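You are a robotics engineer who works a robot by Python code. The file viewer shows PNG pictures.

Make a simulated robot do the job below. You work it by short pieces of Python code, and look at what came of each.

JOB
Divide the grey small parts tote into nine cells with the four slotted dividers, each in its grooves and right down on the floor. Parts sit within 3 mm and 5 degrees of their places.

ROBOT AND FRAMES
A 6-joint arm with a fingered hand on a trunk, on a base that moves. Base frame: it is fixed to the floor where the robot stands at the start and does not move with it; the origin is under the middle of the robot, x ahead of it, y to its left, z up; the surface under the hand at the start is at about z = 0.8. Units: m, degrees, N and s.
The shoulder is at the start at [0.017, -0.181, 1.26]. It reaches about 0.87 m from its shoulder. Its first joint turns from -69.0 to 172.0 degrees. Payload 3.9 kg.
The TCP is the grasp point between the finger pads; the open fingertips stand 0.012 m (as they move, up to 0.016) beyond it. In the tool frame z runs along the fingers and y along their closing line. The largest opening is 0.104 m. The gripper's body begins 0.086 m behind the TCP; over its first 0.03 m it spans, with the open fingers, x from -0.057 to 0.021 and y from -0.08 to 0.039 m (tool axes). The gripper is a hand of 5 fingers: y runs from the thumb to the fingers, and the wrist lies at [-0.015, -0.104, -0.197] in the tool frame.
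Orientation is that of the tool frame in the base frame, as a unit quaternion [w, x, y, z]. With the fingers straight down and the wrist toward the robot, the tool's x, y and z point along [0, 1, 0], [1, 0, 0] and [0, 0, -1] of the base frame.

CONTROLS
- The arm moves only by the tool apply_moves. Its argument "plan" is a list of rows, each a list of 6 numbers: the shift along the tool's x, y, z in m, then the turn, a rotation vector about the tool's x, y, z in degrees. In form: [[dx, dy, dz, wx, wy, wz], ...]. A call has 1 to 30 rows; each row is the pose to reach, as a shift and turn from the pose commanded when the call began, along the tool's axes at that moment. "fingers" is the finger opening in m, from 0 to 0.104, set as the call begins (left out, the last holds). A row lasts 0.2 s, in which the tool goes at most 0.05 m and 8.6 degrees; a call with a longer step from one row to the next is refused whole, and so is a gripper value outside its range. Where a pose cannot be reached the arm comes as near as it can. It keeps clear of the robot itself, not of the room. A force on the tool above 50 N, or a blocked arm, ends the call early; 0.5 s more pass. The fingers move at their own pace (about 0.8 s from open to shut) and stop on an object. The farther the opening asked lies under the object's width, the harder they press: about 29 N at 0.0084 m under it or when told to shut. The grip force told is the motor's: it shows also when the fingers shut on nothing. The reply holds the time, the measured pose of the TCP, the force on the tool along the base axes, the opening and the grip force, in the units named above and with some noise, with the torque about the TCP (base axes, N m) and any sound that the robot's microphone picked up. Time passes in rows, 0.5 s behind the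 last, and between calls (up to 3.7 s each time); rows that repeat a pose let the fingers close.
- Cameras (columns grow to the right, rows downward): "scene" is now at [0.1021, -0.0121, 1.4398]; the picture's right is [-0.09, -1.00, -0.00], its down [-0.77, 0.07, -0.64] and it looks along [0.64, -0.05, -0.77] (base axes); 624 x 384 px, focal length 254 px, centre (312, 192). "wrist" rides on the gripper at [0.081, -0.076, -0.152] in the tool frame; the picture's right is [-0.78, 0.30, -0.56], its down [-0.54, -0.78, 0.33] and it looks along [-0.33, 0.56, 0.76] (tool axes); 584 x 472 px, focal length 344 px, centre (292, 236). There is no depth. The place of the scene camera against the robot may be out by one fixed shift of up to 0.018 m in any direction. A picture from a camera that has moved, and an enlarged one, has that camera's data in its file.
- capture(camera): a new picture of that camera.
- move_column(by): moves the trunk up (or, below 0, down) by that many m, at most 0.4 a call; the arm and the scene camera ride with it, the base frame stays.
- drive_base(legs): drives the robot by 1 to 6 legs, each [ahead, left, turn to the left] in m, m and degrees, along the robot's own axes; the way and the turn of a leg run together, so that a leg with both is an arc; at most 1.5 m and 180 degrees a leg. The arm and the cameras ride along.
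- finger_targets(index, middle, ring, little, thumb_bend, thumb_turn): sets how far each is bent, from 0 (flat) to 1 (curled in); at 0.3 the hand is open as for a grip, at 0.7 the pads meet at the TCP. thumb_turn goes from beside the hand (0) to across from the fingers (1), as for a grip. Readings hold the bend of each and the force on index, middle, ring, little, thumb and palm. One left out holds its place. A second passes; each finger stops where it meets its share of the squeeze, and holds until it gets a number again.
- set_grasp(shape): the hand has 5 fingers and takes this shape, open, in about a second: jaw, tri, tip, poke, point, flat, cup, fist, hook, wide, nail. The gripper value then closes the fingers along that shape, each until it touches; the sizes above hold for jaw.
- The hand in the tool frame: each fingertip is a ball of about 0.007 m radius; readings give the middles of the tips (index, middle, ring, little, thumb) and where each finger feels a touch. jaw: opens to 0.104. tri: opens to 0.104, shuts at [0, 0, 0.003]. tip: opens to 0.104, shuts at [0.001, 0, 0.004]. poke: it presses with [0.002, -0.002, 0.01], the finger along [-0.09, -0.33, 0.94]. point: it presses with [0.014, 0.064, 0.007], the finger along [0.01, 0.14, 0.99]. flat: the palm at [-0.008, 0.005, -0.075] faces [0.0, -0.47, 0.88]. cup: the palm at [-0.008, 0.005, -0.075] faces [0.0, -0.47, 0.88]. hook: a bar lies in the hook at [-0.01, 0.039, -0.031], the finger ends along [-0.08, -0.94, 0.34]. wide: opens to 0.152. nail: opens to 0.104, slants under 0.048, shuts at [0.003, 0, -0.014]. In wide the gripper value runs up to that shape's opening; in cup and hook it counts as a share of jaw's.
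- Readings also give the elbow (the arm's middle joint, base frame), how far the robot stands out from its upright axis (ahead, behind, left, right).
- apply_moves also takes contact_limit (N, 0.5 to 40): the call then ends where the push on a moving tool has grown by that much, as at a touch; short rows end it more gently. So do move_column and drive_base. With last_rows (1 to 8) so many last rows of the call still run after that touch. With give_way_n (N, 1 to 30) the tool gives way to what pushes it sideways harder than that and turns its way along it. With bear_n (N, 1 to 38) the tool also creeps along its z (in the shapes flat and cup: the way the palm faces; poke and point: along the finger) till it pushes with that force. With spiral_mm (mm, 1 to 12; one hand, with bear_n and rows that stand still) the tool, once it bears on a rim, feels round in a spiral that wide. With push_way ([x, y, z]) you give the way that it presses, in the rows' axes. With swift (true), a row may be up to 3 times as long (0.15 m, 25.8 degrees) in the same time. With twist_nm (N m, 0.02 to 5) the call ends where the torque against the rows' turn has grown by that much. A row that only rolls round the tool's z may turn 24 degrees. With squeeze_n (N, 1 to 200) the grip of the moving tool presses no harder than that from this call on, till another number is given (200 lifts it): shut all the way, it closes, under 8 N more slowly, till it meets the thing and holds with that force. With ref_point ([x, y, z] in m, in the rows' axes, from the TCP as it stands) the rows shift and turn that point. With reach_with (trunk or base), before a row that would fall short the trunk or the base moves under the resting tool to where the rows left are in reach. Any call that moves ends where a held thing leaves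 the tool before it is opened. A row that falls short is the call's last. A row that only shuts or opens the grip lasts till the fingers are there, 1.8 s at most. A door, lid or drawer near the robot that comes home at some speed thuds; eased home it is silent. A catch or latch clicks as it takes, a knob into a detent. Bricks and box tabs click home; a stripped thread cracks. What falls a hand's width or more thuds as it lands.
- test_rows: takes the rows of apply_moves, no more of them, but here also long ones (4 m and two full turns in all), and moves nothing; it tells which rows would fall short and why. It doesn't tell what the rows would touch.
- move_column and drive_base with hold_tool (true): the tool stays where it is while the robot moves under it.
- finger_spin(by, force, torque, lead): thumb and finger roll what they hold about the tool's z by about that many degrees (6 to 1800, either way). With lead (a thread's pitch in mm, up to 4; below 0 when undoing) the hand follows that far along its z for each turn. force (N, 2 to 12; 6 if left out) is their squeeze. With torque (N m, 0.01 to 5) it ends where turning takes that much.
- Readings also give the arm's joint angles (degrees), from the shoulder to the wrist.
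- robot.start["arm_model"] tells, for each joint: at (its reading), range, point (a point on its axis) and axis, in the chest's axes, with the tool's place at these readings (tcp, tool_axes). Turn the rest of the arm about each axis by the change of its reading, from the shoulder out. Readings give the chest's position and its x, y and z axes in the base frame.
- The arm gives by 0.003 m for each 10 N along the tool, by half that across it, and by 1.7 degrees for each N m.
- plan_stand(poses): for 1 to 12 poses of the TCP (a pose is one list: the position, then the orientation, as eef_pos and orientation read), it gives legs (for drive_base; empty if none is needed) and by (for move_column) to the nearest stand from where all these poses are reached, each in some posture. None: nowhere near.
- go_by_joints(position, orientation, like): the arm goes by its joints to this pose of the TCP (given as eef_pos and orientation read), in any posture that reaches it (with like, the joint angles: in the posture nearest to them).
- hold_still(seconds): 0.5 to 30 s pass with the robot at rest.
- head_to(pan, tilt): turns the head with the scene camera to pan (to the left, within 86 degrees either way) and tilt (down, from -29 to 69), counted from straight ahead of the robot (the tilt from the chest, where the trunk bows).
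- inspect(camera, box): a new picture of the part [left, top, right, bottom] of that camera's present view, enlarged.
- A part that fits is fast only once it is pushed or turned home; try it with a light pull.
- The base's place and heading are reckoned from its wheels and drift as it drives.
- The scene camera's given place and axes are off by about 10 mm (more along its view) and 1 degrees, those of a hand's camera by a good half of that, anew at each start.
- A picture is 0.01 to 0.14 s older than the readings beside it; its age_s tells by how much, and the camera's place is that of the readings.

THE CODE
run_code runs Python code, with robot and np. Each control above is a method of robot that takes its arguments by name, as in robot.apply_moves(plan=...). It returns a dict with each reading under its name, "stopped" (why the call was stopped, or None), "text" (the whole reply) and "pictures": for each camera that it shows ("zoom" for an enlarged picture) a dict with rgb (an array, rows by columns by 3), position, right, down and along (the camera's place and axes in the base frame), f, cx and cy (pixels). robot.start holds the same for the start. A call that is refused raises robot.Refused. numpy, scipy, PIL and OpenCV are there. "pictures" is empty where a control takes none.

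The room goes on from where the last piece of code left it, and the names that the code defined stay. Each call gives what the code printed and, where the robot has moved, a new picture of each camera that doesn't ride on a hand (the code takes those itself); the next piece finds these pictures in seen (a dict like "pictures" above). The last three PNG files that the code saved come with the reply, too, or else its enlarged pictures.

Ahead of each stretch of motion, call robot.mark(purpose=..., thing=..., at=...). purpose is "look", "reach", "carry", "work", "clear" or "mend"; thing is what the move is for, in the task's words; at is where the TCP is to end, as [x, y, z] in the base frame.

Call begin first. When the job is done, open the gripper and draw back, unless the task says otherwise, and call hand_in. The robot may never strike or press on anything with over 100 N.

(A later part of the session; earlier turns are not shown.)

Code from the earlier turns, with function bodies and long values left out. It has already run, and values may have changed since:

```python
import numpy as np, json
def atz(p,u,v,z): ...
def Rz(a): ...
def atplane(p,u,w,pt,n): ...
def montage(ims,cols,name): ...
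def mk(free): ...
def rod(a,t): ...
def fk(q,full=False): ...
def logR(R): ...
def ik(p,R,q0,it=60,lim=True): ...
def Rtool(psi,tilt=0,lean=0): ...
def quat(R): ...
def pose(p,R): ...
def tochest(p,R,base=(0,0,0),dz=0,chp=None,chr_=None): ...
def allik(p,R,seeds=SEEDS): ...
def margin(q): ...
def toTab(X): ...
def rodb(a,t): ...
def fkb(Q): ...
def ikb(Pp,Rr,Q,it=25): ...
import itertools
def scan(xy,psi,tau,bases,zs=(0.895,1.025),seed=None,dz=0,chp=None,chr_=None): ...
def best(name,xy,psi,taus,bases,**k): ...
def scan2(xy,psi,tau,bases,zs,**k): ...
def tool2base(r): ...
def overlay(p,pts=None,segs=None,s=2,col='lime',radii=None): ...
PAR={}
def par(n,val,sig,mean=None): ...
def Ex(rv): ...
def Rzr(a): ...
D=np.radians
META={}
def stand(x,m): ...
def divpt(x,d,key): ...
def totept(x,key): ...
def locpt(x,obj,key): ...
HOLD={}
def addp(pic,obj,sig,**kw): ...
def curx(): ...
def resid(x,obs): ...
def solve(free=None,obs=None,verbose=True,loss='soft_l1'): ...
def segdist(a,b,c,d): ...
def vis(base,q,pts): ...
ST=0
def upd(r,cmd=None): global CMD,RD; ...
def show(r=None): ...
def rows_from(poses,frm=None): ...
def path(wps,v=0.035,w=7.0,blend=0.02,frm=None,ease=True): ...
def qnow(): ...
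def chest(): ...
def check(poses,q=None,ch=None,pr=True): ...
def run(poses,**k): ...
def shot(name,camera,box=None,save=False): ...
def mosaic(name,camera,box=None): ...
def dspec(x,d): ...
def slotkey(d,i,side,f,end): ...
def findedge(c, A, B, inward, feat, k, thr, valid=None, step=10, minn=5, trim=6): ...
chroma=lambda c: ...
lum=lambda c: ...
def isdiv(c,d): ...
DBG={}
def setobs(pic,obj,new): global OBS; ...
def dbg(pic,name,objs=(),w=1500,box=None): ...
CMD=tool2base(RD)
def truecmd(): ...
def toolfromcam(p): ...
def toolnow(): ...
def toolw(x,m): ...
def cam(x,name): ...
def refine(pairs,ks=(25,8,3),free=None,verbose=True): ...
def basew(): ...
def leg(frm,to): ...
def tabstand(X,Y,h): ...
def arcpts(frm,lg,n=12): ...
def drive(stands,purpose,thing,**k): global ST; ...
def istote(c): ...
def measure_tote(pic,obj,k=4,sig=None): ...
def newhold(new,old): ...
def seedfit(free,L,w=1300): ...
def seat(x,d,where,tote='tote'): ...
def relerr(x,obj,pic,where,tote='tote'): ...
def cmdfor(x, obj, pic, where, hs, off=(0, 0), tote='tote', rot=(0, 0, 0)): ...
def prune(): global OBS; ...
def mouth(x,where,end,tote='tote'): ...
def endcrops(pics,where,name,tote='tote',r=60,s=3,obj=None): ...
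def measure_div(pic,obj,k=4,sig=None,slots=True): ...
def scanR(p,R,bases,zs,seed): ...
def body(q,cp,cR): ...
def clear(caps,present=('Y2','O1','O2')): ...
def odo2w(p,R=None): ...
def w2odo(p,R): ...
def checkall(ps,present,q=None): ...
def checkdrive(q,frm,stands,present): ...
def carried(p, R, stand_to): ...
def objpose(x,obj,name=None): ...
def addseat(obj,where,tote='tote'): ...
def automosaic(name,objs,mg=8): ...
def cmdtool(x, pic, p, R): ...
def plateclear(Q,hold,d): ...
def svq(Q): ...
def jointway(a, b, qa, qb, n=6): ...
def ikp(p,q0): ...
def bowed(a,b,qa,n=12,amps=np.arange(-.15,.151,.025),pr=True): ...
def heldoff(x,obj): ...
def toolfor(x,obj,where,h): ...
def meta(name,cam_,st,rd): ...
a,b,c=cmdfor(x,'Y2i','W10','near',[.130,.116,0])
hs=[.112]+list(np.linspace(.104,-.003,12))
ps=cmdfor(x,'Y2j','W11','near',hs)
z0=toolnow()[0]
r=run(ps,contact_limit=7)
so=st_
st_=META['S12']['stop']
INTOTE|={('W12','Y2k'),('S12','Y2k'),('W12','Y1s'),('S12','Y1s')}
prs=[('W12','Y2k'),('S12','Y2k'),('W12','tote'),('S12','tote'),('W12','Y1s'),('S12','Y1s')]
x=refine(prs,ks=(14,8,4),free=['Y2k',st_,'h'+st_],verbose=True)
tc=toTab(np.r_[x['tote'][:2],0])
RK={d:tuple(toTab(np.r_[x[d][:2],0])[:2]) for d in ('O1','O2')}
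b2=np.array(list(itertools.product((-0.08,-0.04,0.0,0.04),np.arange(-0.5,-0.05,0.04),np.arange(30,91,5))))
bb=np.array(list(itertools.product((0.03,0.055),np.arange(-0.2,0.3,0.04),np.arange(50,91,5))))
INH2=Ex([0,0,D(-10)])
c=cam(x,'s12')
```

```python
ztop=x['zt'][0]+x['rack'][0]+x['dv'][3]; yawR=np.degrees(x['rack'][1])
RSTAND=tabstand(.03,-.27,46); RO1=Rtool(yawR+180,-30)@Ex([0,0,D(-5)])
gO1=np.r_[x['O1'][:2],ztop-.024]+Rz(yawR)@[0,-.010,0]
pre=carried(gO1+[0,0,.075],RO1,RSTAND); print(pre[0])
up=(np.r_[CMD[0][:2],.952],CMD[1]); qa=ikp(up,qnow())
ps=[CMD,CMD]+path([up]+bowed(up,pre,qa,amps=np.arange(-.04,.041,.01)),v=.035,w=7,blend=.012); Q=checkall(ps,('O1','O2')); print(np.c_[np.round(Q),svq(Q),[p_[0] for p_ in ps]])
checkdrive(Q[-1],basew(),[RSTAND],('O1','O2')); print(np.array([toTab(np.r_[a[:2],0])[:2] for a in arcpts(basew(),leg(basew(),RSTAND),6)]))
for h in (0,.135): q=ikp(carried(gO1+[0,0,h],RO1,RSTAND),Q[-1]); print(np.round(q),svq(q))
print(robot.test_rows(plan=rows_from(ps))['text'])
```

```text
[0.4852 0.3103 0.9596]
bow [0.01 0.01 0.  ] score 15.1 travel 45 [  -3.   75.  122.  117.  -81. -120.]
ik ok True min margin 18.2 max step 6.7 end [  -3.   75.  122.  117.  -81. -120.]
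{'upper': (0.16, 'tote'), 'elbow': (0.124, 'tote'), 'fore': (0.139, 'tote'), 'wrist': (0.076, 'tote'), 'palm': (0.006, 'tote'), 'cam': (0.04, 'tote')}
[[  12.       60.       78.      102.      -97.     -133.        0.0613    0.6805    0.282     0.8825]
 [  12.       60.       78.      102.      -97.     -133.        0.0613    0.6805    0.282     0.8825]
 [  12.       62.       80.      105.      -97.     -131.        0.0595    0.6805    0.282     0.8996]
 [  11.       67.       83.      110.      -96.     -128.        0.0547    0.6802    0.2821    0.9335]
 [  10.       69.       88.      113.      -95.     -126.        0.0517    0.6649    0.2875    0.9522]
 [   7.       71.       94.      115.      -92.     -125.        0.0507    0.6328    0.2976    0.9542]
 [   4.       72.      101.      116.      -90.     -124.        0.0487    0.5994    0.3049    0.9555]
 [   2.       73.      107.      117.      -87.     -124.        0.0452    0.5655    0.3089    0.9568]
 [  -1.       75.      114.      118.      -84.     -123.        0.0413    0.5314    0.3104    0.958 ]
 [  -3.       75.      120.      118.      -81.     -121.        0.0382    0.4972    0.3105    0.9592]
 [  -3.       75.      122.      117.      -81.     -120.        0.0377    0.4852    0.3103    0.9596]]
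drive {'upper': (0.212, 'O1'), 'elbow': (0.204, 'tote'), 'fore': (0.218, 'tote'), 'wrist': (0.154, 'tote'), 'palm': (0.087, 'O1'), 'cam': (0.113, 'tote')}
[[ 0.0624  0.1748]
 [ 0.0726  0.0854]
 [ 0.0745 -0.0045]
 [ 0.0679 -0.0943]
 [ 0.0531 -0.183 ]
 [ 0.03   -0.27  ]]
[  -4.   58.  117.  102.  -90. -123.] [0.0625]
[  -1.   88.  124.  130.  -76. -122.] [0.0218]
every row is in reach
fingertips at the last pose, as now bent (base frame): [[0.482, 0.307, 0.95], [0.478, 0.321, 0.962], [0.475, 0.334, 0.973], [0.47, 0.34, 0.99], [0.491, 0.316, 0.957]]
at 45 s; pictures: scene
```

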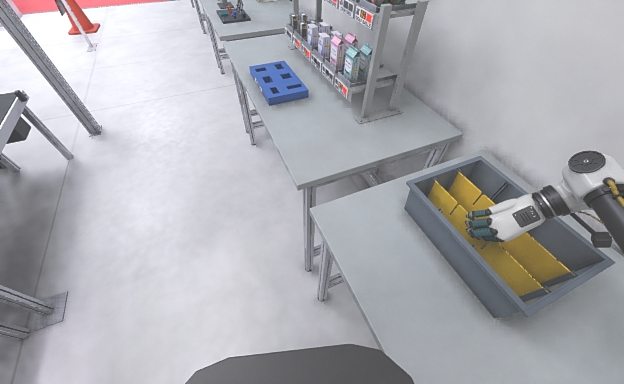

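```python
for st in [(.0,-.3,48),(.0,-.32,50),(.01,-.33,50),(.0,-.34,52),(-.02,-.32,52),(-.02,-.36,56),(0,-.36,54),(-.02,-.3,50),(-.03,-.38,58)]:
    T_=tabstand(*st); o=[]
    for h in (0,.135):
        q=ikp(carried(gO1+[0,0,h],RO1,T_),[5,55,105,98,-96,-125]); o.append((np.round(q).astype(int).tolist(),round(float(svq(q)[0]),3)))
    print(st,o,round(max(toTab(np.r_[a[:2],0])[0] for a in arcpts(basew(),leg(basew(),T_),12)),3))
```

```text
(0.0, -0.3, 48) [([3, 52, 110, 98, -97, -123], 0.075), ([11, 71, 118, 120, -92, -113], 0.046)] 0.066
(0.0, -0.32, 50) [([3, 52, 110, 98, -96, -122], 0.075), ([11, 71, 118, 119, -91, -111], 0.046)] 0.066
(0.01, -0.33, 50) [([3, 49, 112, 96, -97, -120], 0.078), ([12, 68, 120, 117, -92, -108], 0.05)] 0.068
(0.0, -0.34, 52) [([3, 51, 110, 97, -95, -120], 0.076), ([11, 71, 118, 118, -90, -109], 0.047)] 0.065
(-0.02, -0.32, 52) [([2, 56, 106, 101, -93, -124], 0.071), ([8, 77, 114, 123, -87, -116], 0.039)] 0.062
(-0.02, -0.36, 56) [([2, 56, 106, 100, -90, -122], 0.071), ([8, 77, 114, 122, -85, -114], 0.039)] 0.062
(0, -0.36, 54) [([3, 51, 110, 97, -93, -119], 0.076), ([11, 70, 118, 117, -89, -108], 0.047)] 0.064
(-0.02, -0.3, 50) [([2, 56, 106, 101, -94, -126], 0.071), ([8, 77, 114, 123, -89, -118], 0.039)] 0.063
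(-0.03, -0.38, 58) [([4, 55, 103, 100, -91, -122], 0.073), ([10, 74, 111, 120, -87, -112], 0.043)] 0.062
at 45 s; pictures: none, as the robot has not moved
```

```python
RSTAND=tabstand(0,-.30,47); pre=carried(gO1+[0,0,.075],RO1,RSTAND)
ps=[CMD,CMD]+path([up]+bowed(up,pre,qa,amps=np.arange(-.03,.031,.01)),v=.035,w=7,blend=.012); Q=checkall(ps,('O1','O2')); checkdrive(Q[-1],basew(),[RSTAND],('O1','O2'))
robot.mark(purpose='clear',thing='near yellow slotted divider',at=[float(v_) for v_ in pre[0]])
r=run(ps,fingers=.026)
addseat('Y2s','near'); automosaic('S13',('tote',),mg=10); DBG.clear(); dbg('S13','o1.png',(),w=1200)
robot.mark(purpose='look',thing='floor behind the robot',at=[float(v_) for v_ in pre[0]])
c_=CMD; r=robot.head_to(pan=-80,tilt=66); upd(r,c_); show()
shot('s14','scene'); c=cam(curx(),'s14')
segs=[]
for b_ in (RSTAND,):
    Pp=[np.r_[b_[:2]+.33*np.array([np.cos(a),np.sin(a)]),0] for a in np.linspace(0,2*np.pi,40)]; segs+=list(zip(Pp,Pp[1:]))
overlay(c,segs=segs).save('o2.png')
```

```text
bow [0.01 0.01 0.  ] score 21.3 travel 35 [   8.   60.  115.  108.  -97. -115.]
ik ok True min margin 18.2 max step 5.6 end [   8.   60.  115.  108.  -97. -115.]
{'upper': (0.16, 'tote'), 'elbow': (0.124, 'tote'), 'fore': (0.139, 'tote'), 'wrist': (0.076, 'tote'), 'palm': (0.006, 'tote'), 'cam': (0.04, 'tote')}
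drive {'upper': (0.134, 'O1'), 'elbow': (0.131, 'O1'), 'fore': (0.162, 'tote'), 'wrist': (0.154, 'tote'), 'palm': (0.087, 'O1'), 'cam': (0.113, 'tote')}
t 48.6 stopped None | pos [0.5063 0.341  0.9587] | err mm [-2.6  0.9 -0.9] deg [-0.28 -0.27 -0.25] | F [0.1, -0.2, -0.1] T [0.01, 0.0, 0.03] open 0.0252 grip 0.1 [0.0, 0.0, 0.0, 0.0, 0.1, 0.0] q [8.6, 58.8, 0.0, 116.4, 107.4, -97.0, -113.7] base [0.0833, 0.1585, 62.2]
t 50.5 stopped None | pos [0.5064 0.3414 0.9583] | err mm [-2.5  1.3 -1.3] deg [-0.19 -0.16 -0.3 ] | F [0.0, -0.2, -0.1] T [-0.01, -0.02, -0.05] open 0.0252 grip 0.1 [0.0, 0.0, 0.1, 0.0, 0.0, 0.0] q [8.7, 58.5, 0.0, 116.3, 107.3, -97.1, -113.7] base [0.0833, 0.1585, 62.2]
at 50 s; pictures: scene, o1.png, o2.png
```

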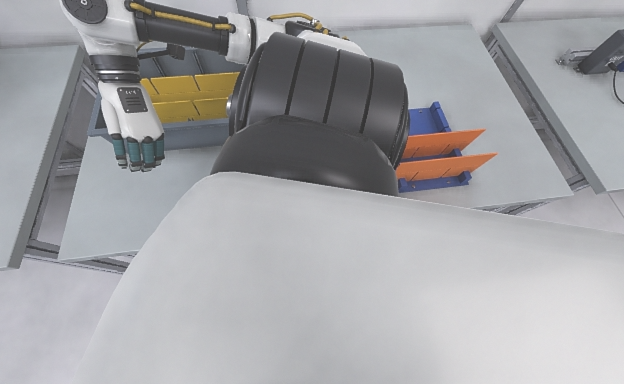

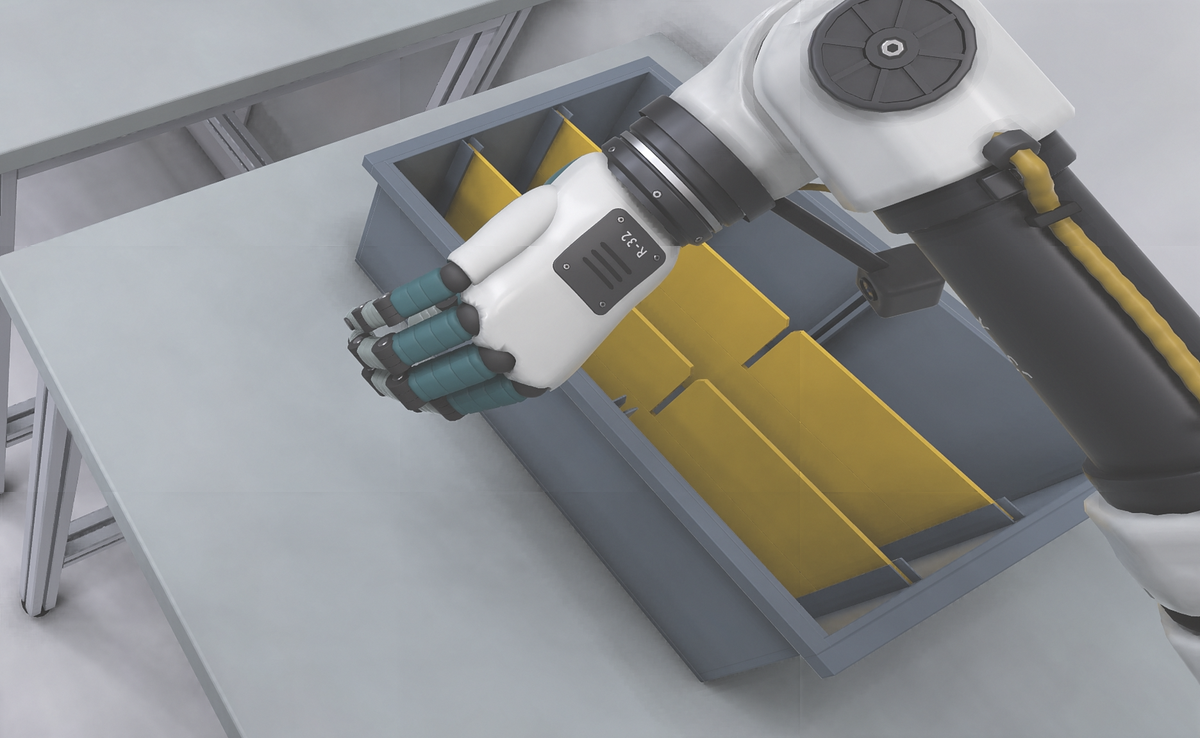

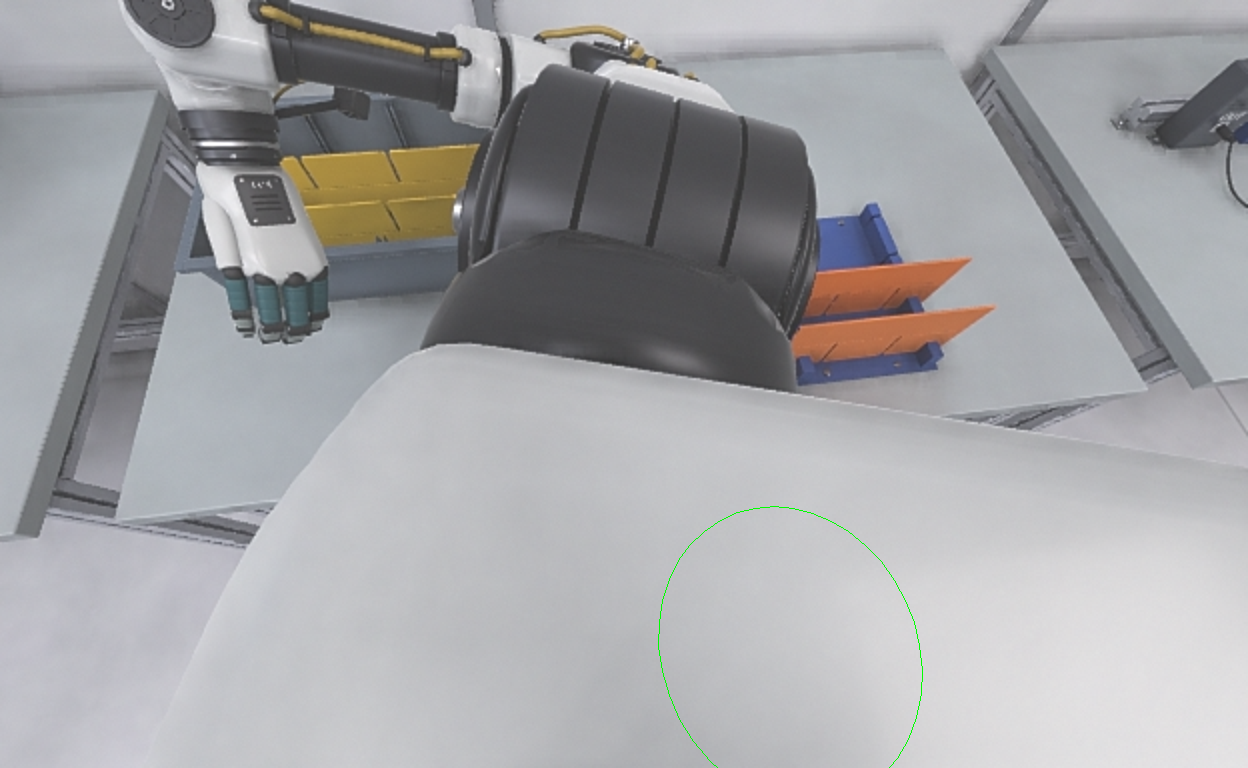

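```python
robot.mark(purpose='reach',thing='far orange slotted divider',at=[float(v_) for v_ in w2odo(gO1+[0,0,.075],RO1)[0]])
c_=CMD; r=robot.head_to(pan=-4.9,tilt=48.9); upd(r,c_)
r=drive([RSTAND],'reach','far orange slotted divider'); print(r['head pan, tilt'])
mosaic('W15','wrist'); automosaic('S15',('O1','O2'),mg=14)
DBG.clear(); dbg('W15','o1.png',('O1','O2'),w=1100); dbg('S15','o2.png',('O1','O2'),w=1100)
```

```text
legs [[ -0.446  -0.186 -25.739]] expected [-0.0649 -0.2969 36.4608]
t 56.3 stopped None | pos [ 0.3975 -0.3141  0.9589] | err mm [0. 0. 0.] deg [0. 0. 0.] | F [0.1, 0.1, -0.5] T [-0.01, -0.01, 0.01] open 0.0252 grip 0.0 [0.0, 0.1, 0.0, 0.0, 0.0, 0.0] q [8.7, 58.6, 0.0, 116.3, 107.4, -97.1, -113.7] base [-0.0655, -0.3053, 37.1]
[-4.8, 48.8]
at 56 s; pictures: scene, o1.png, o2.png
```

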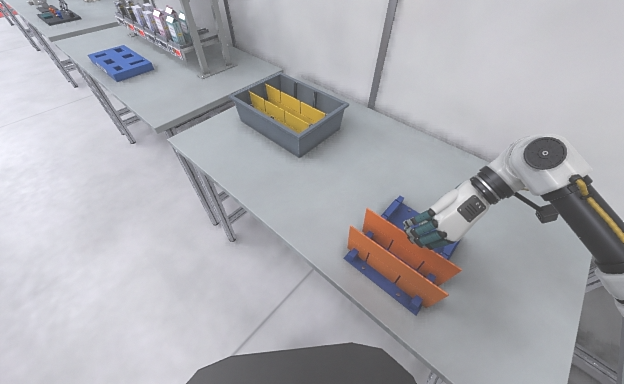

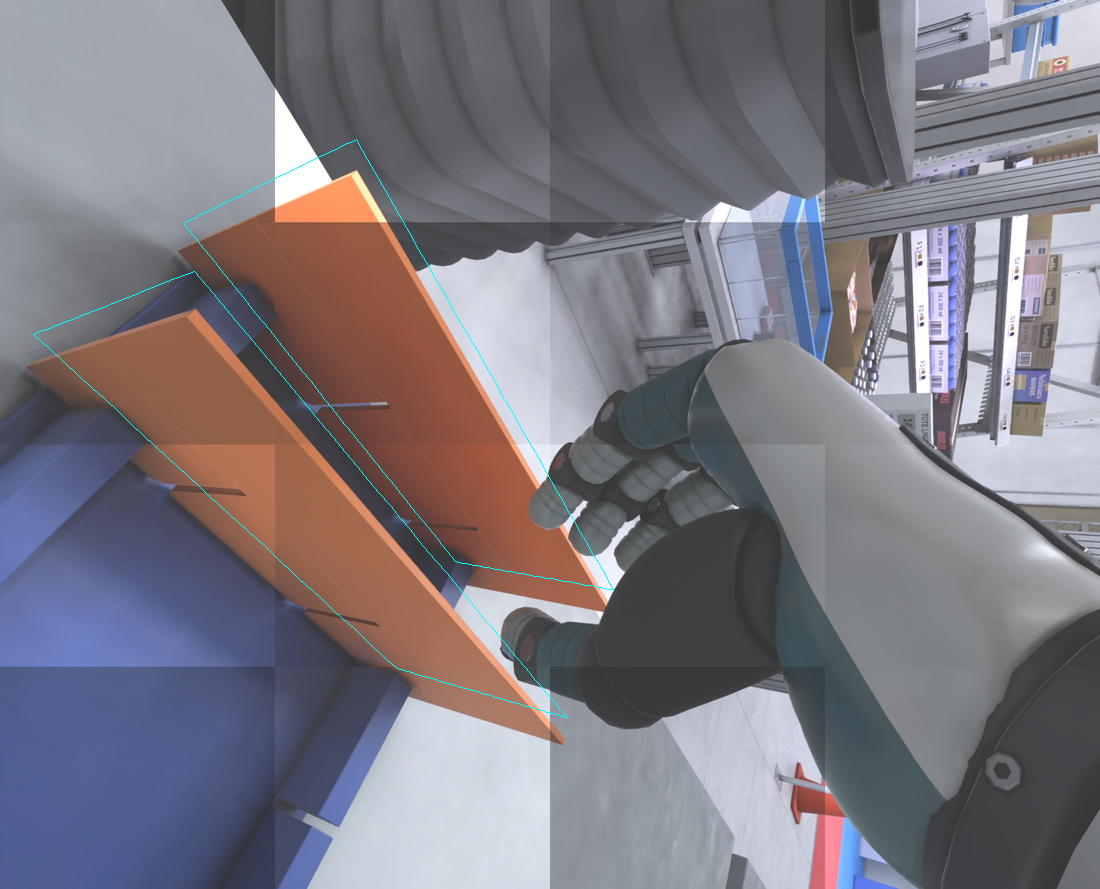

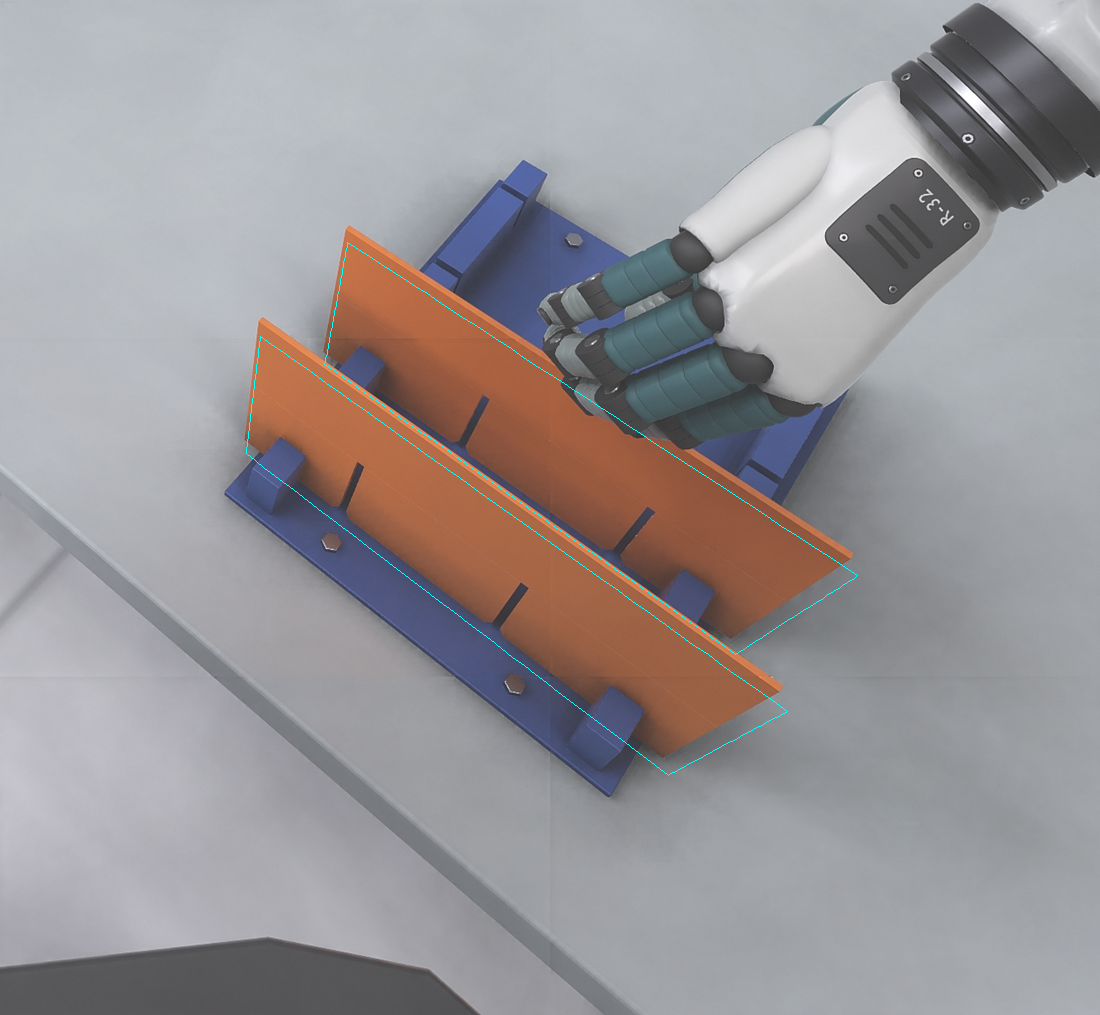

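```python
st_=META['S15']['stop']; sn='st%d'%ST
seedfit([sn,st_],[('S15','O1',dict(TLf=(348,226),TRn=(851,558),BRn=(731,638))),('S15','O2',dict(TLf=(262,317),BLn=(245,440),TRn=(778,690),BRn=(663,757))),('W15','O1',dict(TRf=(189,315),BRf=(27,367),TLf=(562,743))),('W15','O2',dict(TRf=(352,173),BRf=(180,250)))],w=1100)
automosaic('T15',('tote',)); INTOTE|={('T15','Y1s'),('T15','Y2s'),('S13','Y1s'),('S13','Y2s')}
prs=[('W15','O1'),('W15','O2'),('S15','O1'),('S15','O2')]
x=refine(prs,ks=(14,8,4),free=[sn,st_,'h'+st_],verbose=True)
dbg('W15','o1.png',('O1','O2'),w=1100)
refine([('T15','tote'),('T15','Y1s'),('T15','Y2s')],ks=(8,4),free=['Y2s'],verbose=True); dbg('T15','o2.png',('tote','Y1s','Y2s'),w=1100)
ztop=x['zt'][0]+x['rack'][0]+x['dv'][3]; yawR=np.degrees(x['rack'][1])
RO1=Rtool(yawR+180,-30)@Ex([0,0,D(-6)])
gO1=np.r_[x['O1'][:2],ztop-.0235]+Rz(yawR)@[0,-.010,0]+RO1[:,1]*.001
a=cmdtool(x,'W15',gO1+[0,0,.045],RO1); b=cmdtool(x,'W15',gO1,RO1); print(CMD[0],a[0],b[0])
ps=path([a,b],v=.028,w=6,blend=.008); Q=checkall(ps,('O1','O2')); print(svq(Q))
```

```text
chi2 5.8 n 24 it 7
st4 [ 3.308  -3.3977  6.8308] +- [0.5 1.3 2.7]
n20 [-0.4524 -1.0796  0.4795  1.1075  0.347   0.6287] +- [0.6 0.5 0.6 1.8 2.  2.1]
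chi2 16.1 n 56 it 1
st4 [ 3.865  -3.4291  7.2934] +- [0.3 0.6 1. ]
n20 [-1.6589 -1.13    0.4555  1.9352  2.0583  2.1366] +- [0.4 0.5 0.1 0.7 0.6 1. ]
hn20 [ 0.2558  0.2246 -0.1431] +- [0.7 0.5 0.8]
chi2 11.7 n 32 it 1
Y2s [-0.3852  0.9637  0.0613 -1.784  -4.4905  0.9313] +- [0.5 0.8 0.8 3.2 7.3 3.2]
[ 0.3975 -0.3141  0.9589] [ 0.4053 -0.3123  0.9314] [ 0.4053 -0.3123  0.8864]
ik ok True min margin 13.3 max step 4.7 end [   7.   47.  109.   94. -102. -122.]
{'upper': (0.185, 'O2'), 'elbow': (0.132, 'O2'), 'fore': (0.132, 'O1'), 'wrist': (0.145, 'O1'), 'palm': (0.014, 'O1'), 'cam': (0.087, 'O1')}
[0.0681 0.0747 0.0804 0.0825]
at 56 s; pictures: o1.png, o2.png
```

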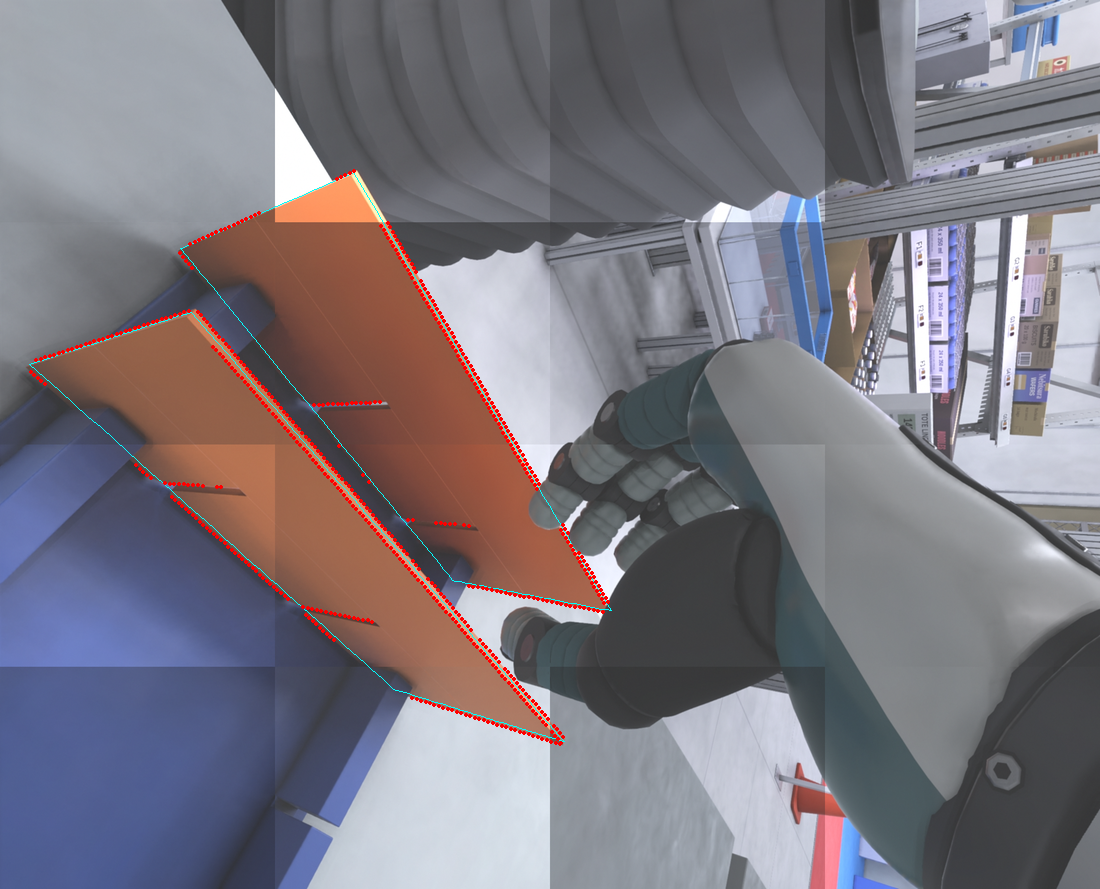

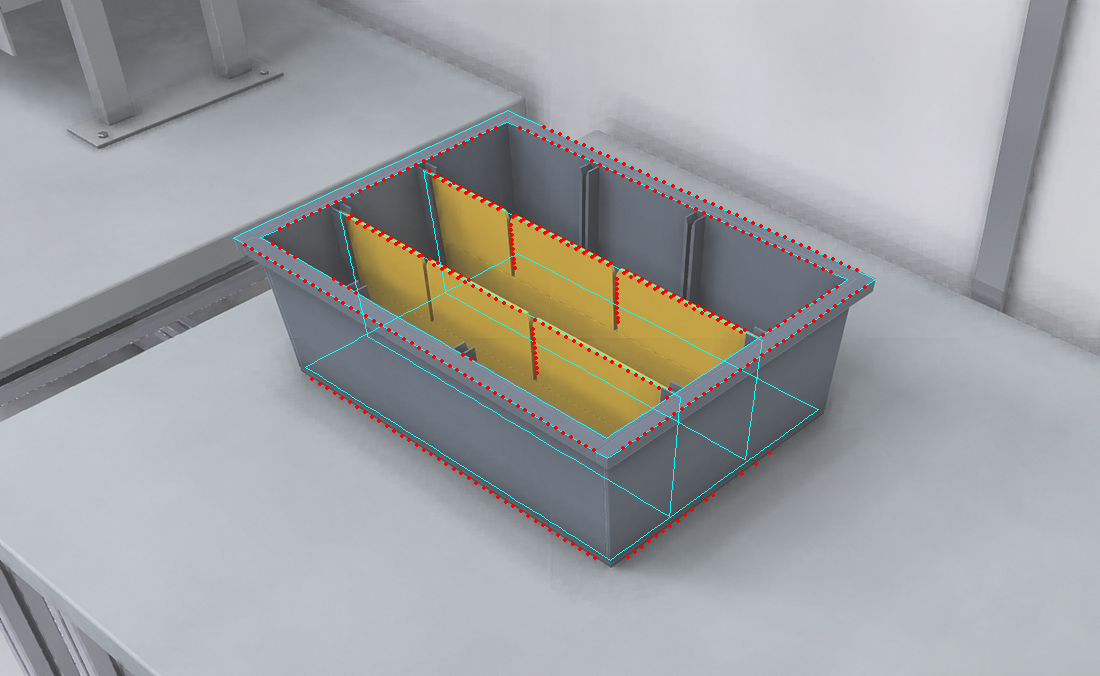

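```python
robot.mark(purpose='reach',thing='far orange slotted divider',at=[float(v_) for v_ in b[0]])
r=run(ps)
assert not r['stopped'] and np.linalg.norm(r['wrist_force'])<4
r=run([CMD],fingers=0.0); print(r['fingertips'],r['touch'])
shot('w16','wrist',save=True)
HOLD['O1h']=RO1.T@Rz(yawR)
par('O1h',np.r_[HOLD['O1h']@[0,.010,-.005]+[0,-.001,0],0,0,0],[.008,.008,.008,.1,.1,.1]); PAR['O1h']['v'][3:]=[-.03,.03,-.06]
x=curx()
TST=tabstand(.03,.13,59); p_,R_=toolfor(x,'O1h','right',.137)
# carry it level as it is held now; the small turn in the hand is put right over the tote
Rs,ts=seat(x,'O1','right'); hov=carried(p_,Rz(3)@Rs@HOLD['O1h'].T,TST); print(hov[0])
up=(np.r_[CMD[0][:2],1.018],CMD[1]); s5=(CMD[0]+[0,0,.005],CMD[1]); qa=ikp(up,qnow())
ps=[s5]+path([up]+bowed(up,hov,qa),v=.035,w=7.5,blend=.012,frm=s5); print(len(ps))
Q=checkall(ps,('O2',)); plateclear(Q,HOLD['O1h'],'O1'); checkdrive(Q[-1],basew(),[TST],('O2',)); print(np.c_[np.round(Q),svq(Q),[p_[0] for p_ in ps]])
print(robot.test_rows(plan=rows_from(ps))['text']); print(np.array([toTab(np.r_[a[:2],0])[:2] for a in arcpts(basew(),leg(basew(),TST),6)]))
```

```text
t 57.5 stopped None | pos [ 0.4054 -0.3109  0.885 ] | err mm [ 0.1  1.4 -1.4] deg [0.   0.15 0.21] | F [0.8, -0.6, 0.7] T [0.01, -0.01, -0.01] open 0.0252 grip 0.1 [0.2, 0.0, 0.0, 0.1, 0.0, 0.1] q [6.8, 46.7, 0.0, 109.1, 94.2, -101.7, -121.6] base [-0.0655, -0.3053, 37.1]
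t 59.2 stopped None | pos [ 0.4055 -0.3109  0.8854] | err mm [ 0.2  1.4 -1. ] deg [-0.06  0.05  0.26] | F [1.1, -0.9, 1.2] T [0.0, 0.02, 0.08] open 0.0 grip 29.2 [17.9, 4.9, 4.7, 0.0, 27.3, 0.1] q [6.9, 46.7, 0.0, 109.2, 94.2, -101.8, -121.6] base [-0.0655, -0.3053, 37.1]
[[0.0075, 0.0056, 0.0055], [-0.0099, 0.0039, 0.0034], [-0.0283, 0.0016, 0.0014], [-0.0422, 0.0024, -0.0112], [0.0016, -0.0067, 0.0025]] [[0.0066, 0.0014, 0.0043], [-0.0091, -0.0005, 0.0021], [-0.028, -0.0025, 0.0004], None, [0.0002, -0.0034, 0.0024]]
[ 0.6166 -0.3235  1.0191]
bow [-0.    0.05  0.  ] score 24.3 travel 109 [ 23.  41. 108.  41. -82. -38.]
19
ik ok True min margin 13.4 max step 6.1 end [ 23.  41. 108.  41. -82. -38.]
{'upper': (0.132, 'O2'), 'elbow': (0.124, 'O2'), 'fore': (0.146, 'O2'), 'wrist': (0.196, 'O2'), 'palm': (0.051, 'O2'), 'cam': (0.147, 'O2')}
plate to arm {'upper': 0.182, 'elbow': 0.119, 'fore': 0.119, 'wrist': 0.13} lowest [0.811 0.829 0.863 0.898 0.93  0.938 0.938 0.938 0.938 0.938 0.938 0.939 0.939 0.939 0.939 0.939 0.939 0.939 0.939]
drive {'upper': (0.077, 'O2'), 'elbow': (0.074, 'O2'), 'fore': (0.14, 'O2'), 'wrist': (0.221, 'wall'), 'palm': (0.142, 'tote'), 'cam': (0.173, 'tote')}
[[   7.       47.      109.       95.     -102.     -122.        0.0814    0.4053   -0.3123    0.8914]
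 [   8.       50.      111.       98.     -101.     -120.        0.0776    0.4053   -0.3123    0.9087]
 [  10.       54.      113.      103.     -100.     -116.        0.0704    0.4053   -0.3123    0.9433]
 [  12.       59.      115.      109.      -99.     -113.        0.0643    0.4053   -0.3123    0.978 ]
 [  15.       62.      116.      113.      -99.     -109.        0.0603    0.4065   -0.3115    1.01  ]
 [  17.       61.      116.      111.      -97.     -105.        0.0603    0.4188   -0.3031    1.018 ]
 [  17.       60.      116.      107.      -93.      -99.        0.0614    0.4348   -0.2928    1.0182]
 [  18.       58.      116.      103.      -91.      -93.        0.0625    0.4509   -0.2837    1.0182]
 [  18.       56.      116.       97.      -88.      -87.        0.0637    0.4669   -0.2763    1.0183]
 [  19.       54.      116.       92.      -86.      -81.        0.0648    0.4829   -0.2711    1.0184]
 [  19.       52.      116.       86.      -84.      -75.        0.066     0.4989   -0.2685    1.0185]
 [  19.       51.      116.       80.      -83.      -70.        0.0671    0.5149   -0.2686    1.0186]
 [  19.       49.      115.       74.      -82.      -64.        0.0682    0.5309   -0.2716    1.0186]
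 [  20.       48.      115.       68.      -81.      -58.        0.0695    0.5469   -0.2772    1.0187]
 [  20.       46.      114.       61.      -81.      -53.        0.0709    0.5629   -0.2852    1.0188]
 [  21.       45.      113.       55.      -81.      -48.        0.0728    0.5789   -0.2952    1.0189]
 [  22.       43.      111.       49.      -81.      -43.        0.0754    0.5949   -0.3067    1.019 ]
 [  23.       42.      109.       43.      -82.      -39.        0.0789    0.611    -0.3191    1.0191]
 [  23.       41.      108.       41.      -82.      -38.        0.0804    0.6166   -0.3235    1.0191]]
every row is in reach
fingertips at the last pose, as now bent (base frame): [[0.614, -0.318, 1.01], [0.627, -0.322, 1.02], [0.641, -0.327, 1.031], [0.647, -0.327, 1.049], [0.615, -0.331, 1.015]]
[[-0.0054 -0.3148]
 [ 0.0086 -0.2265]
 [ 0.0192 -0.1378]
 [ 0.0263 -0.0487]
 [ 0.0299  0.0406]
 [ 0.03    0.13  ]]
at 59 s; pictures: scene, w16.png
```

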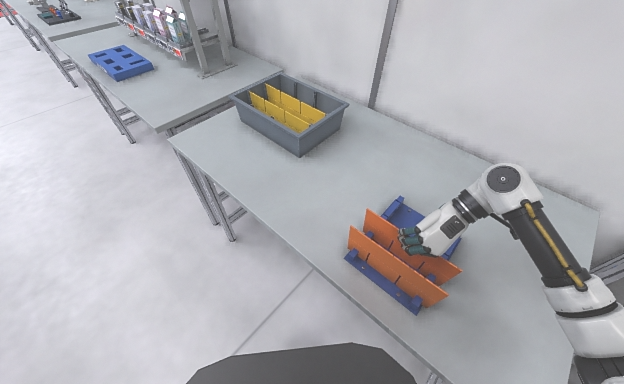

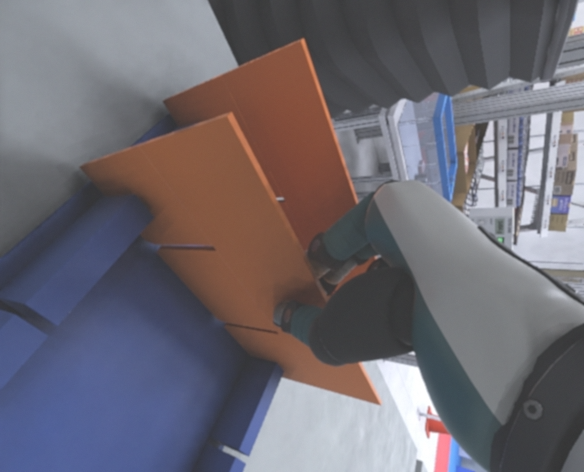

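```python
robot.mark(purpose='carry',thing='far orange slotted divider',at=[float(v_) for v_ in ps[-1][0]])
r=run(ps); print(r['fingertips'],r['touch'])
mosaic('W17','wrist'); automosaic('S17',('O1h',),mg=14)
DBG.clear(); dbg('W17','o1.png',('O1h',),w=1100); dbg('S17','o2.png',('O1h',),w=1100)
```

```text
t 63.4 stopped None | pos [ 0.6167 -0.3235  1.0179] | err mm [ 0.1  0.  -1.2] deg [-0.15  0.22  0.04] | F [-0.1, -0.1, -1.4] T [0.04, 0.02, 0.01] open 0.0 grip 29.2 [18.6, 3.8, 4.5, 0.0, 26.8, 0.0] q [23.1, 41.8, 0.0, 109.0, 41.4, -82.2, -37.0] base [-0.0655, -0.3053, 37.1]
[[0.0075, 0.0056, 0.0055], [-0.0115, 0.0022, 0.0035], [-0.0283, 0.0001, -0.0008], [-0.0424, 0.0013, -0.0115], [0.0016, -0.0067, 0.0025]] [[0.008, 0.0013, 0.0059], [-0.0107, -0.0019, 0.0033], [-0.0273, -0.004, -0.0008], None, [0.0001, -0.0032, 0.0033]]
at 63 s; pictures: scene, o1.png, o2.png
```

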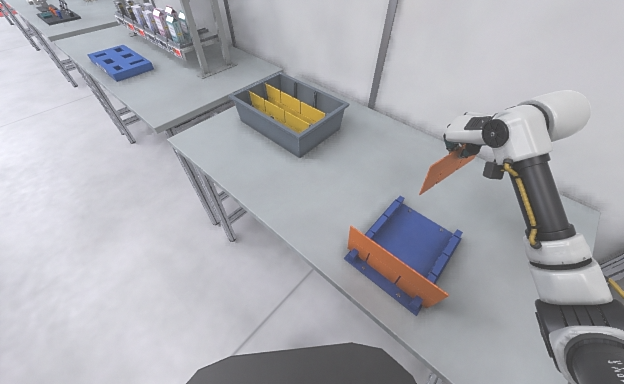

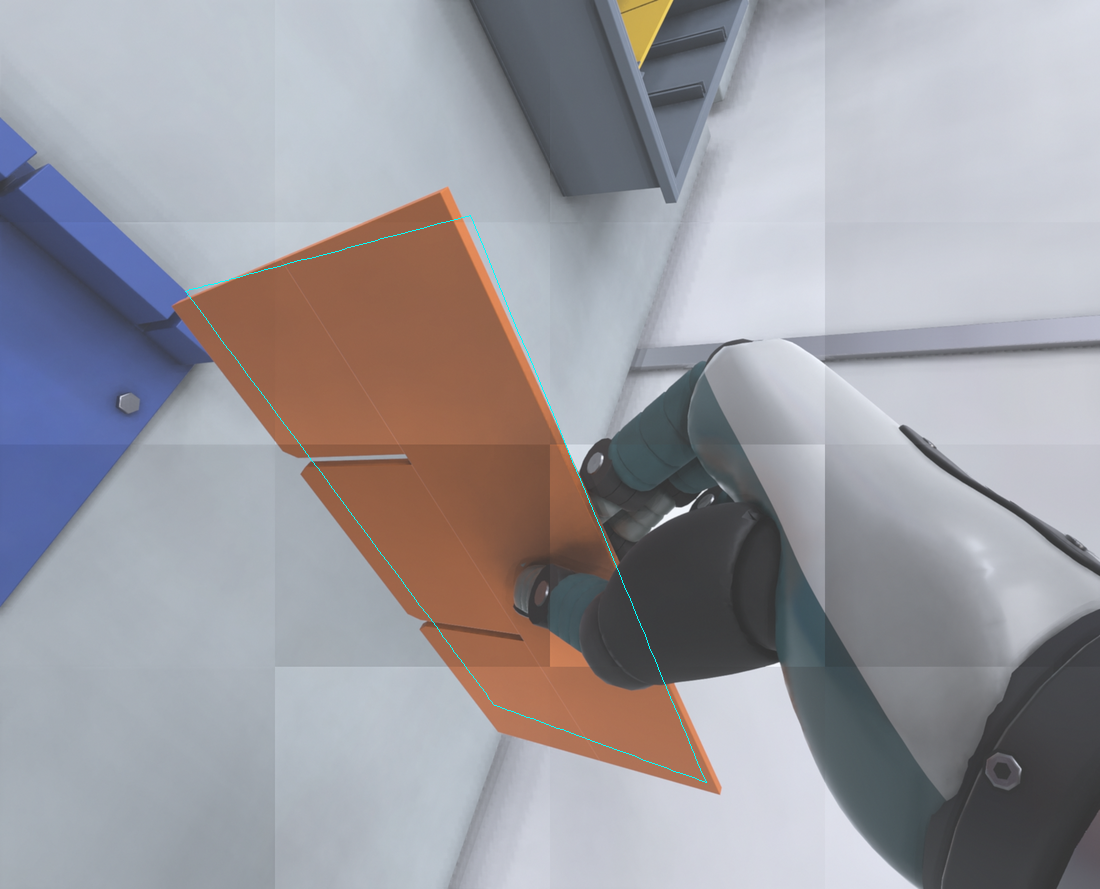

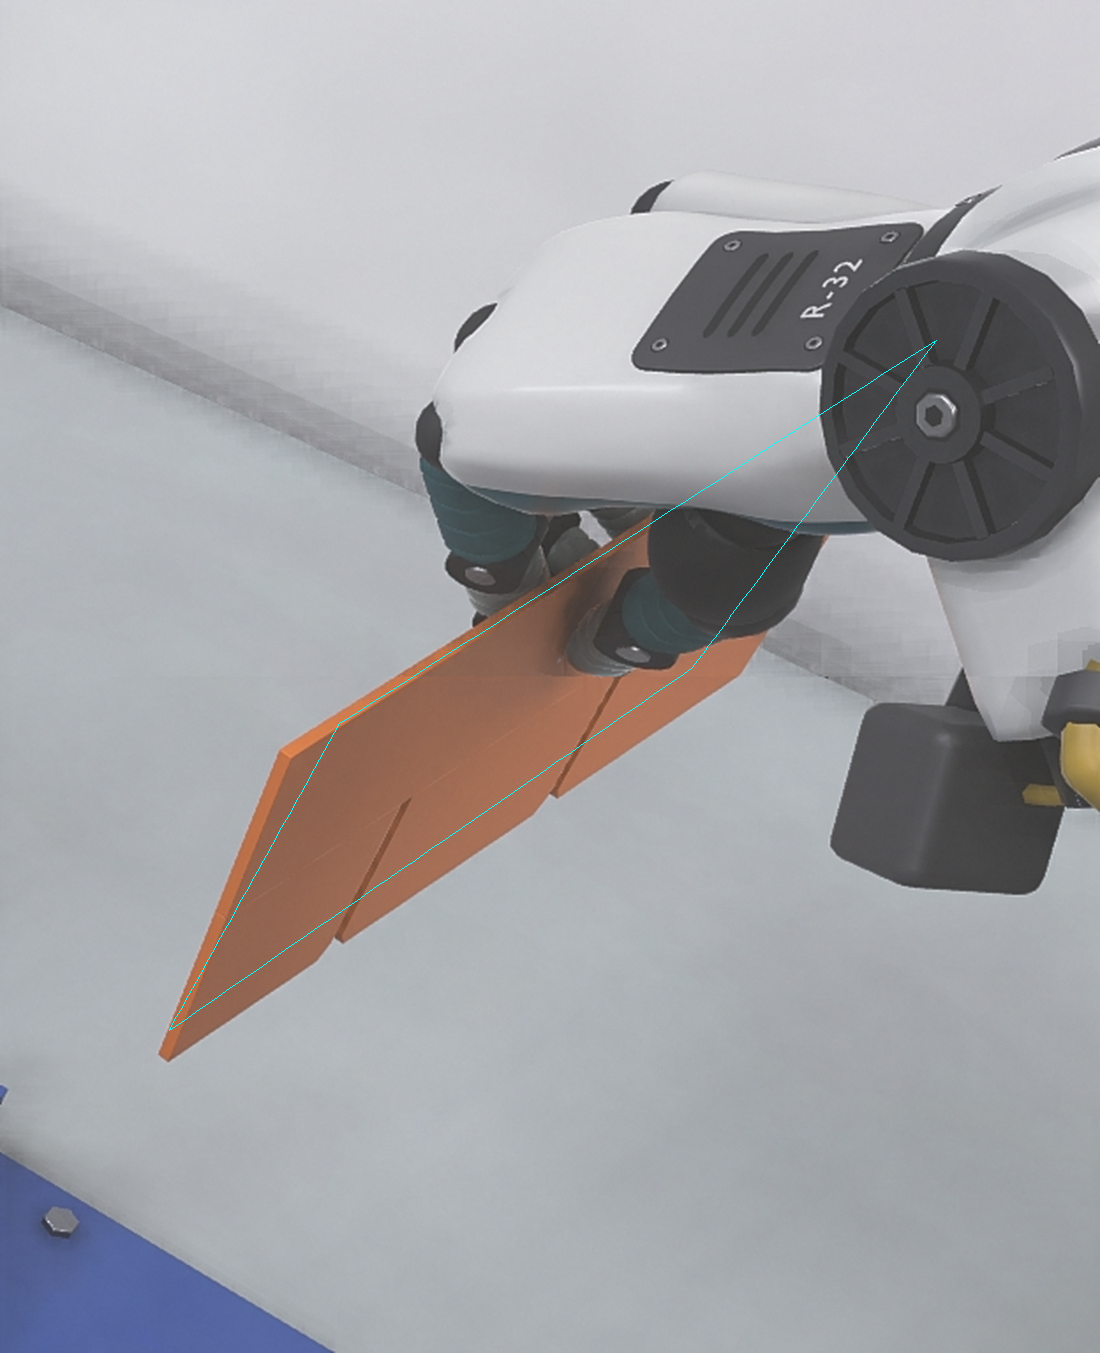

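```python
st_=META['S17']['stop']
seedfit(['O1h'],[('W17','O1h',dict(TRf=(441,192),BRf=(174,307),BLf=(499,732),TLf=(720,794))),('S17','O1h',dict(TRf=(291,758),BRf=(168,1061)))],w=1100)
x=refine([('W17','O1h'),('S17','O1h')],ks=(14,8,4),free=['O1h',st_,'h'+st_],verbose=True)
R_,t_=objpose(x,'O1h','W17'); low=min((R_@locpt(x,'O1h',k)+t_)[2] for k in ('BLc','BRc')); print('lowest',low,'rim',x['zt'][0]+x['tt'][2])
assert low>.927
r=drive([TST],'carry','far orange slotted divider'); print(r['fingertips'])
newhold('O1i','O1h')
mosaic('W18','wrist'); automosaic('S18',('O1i','tote'),mg=12)
DBG.clear(); dbg('W18','o1.png',('O1i','tote','Y1s','Y2s'),w=1100); dbg('S18','o2.png',('O1i','tote','Y1s','Y2s'),w=1100)
```

```text
chi2 9.2 n 12 it 5
O1h [  -4.3145   -0.7941    9.158    34.3193  -35.4198 -100.3709] +- [0.2 0.4 0.5 2.4 5.1 2.9]
chi2 10.1 n 22 it 1
O1h [ -4.133   -1.3586   8.6661  31.3155 -33.5434 -97.9923] +- [0.  0.1 0.1 0.7 1.1 0.7]
n23 [-1.3945 -0.4415 -1.2385  0.0145 -0.7625  2.9161] +- [1.1 0.6 1.  1.6 2.  1.3]
hn23 [ 0.0305 -0.3267 -0.3113] +- [0.8 0.8 0.8]
lowest 0.9336750543599313 rim 0.9124962124309409
legs [[ 0.379  0.237 11.182]] expected [ 0.052   0.1251 48.2821]
t 67.0 stopped None | pos [0.7379 0.2252 1.0178] | err mm [0. 0. 0.] deg [0. 0. 0.] | F [0.3, -0.1, -0.1] T [-0.03, 0.02, -0.03] open 0.0 grip 28.9 [19.4, 4.1, 4.9, 0.1, 28.3, 0.0] q [23.1, 41.7, 0.0, 109.1, 41.3, -82.2, -37.1] base [0.0627, 0.1243, 47.0]
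[[0.0075, 0.0056, 0.0055], [-0.0115, 0.0022, 0.0035], [-0.0283, 0.0001, -0.0008], [-0.0424, 0.0013, -0.0115], [0.0015, -0.007, 0.0018]]
at 67 s; pictures: scene, o1.png, o2.png
```

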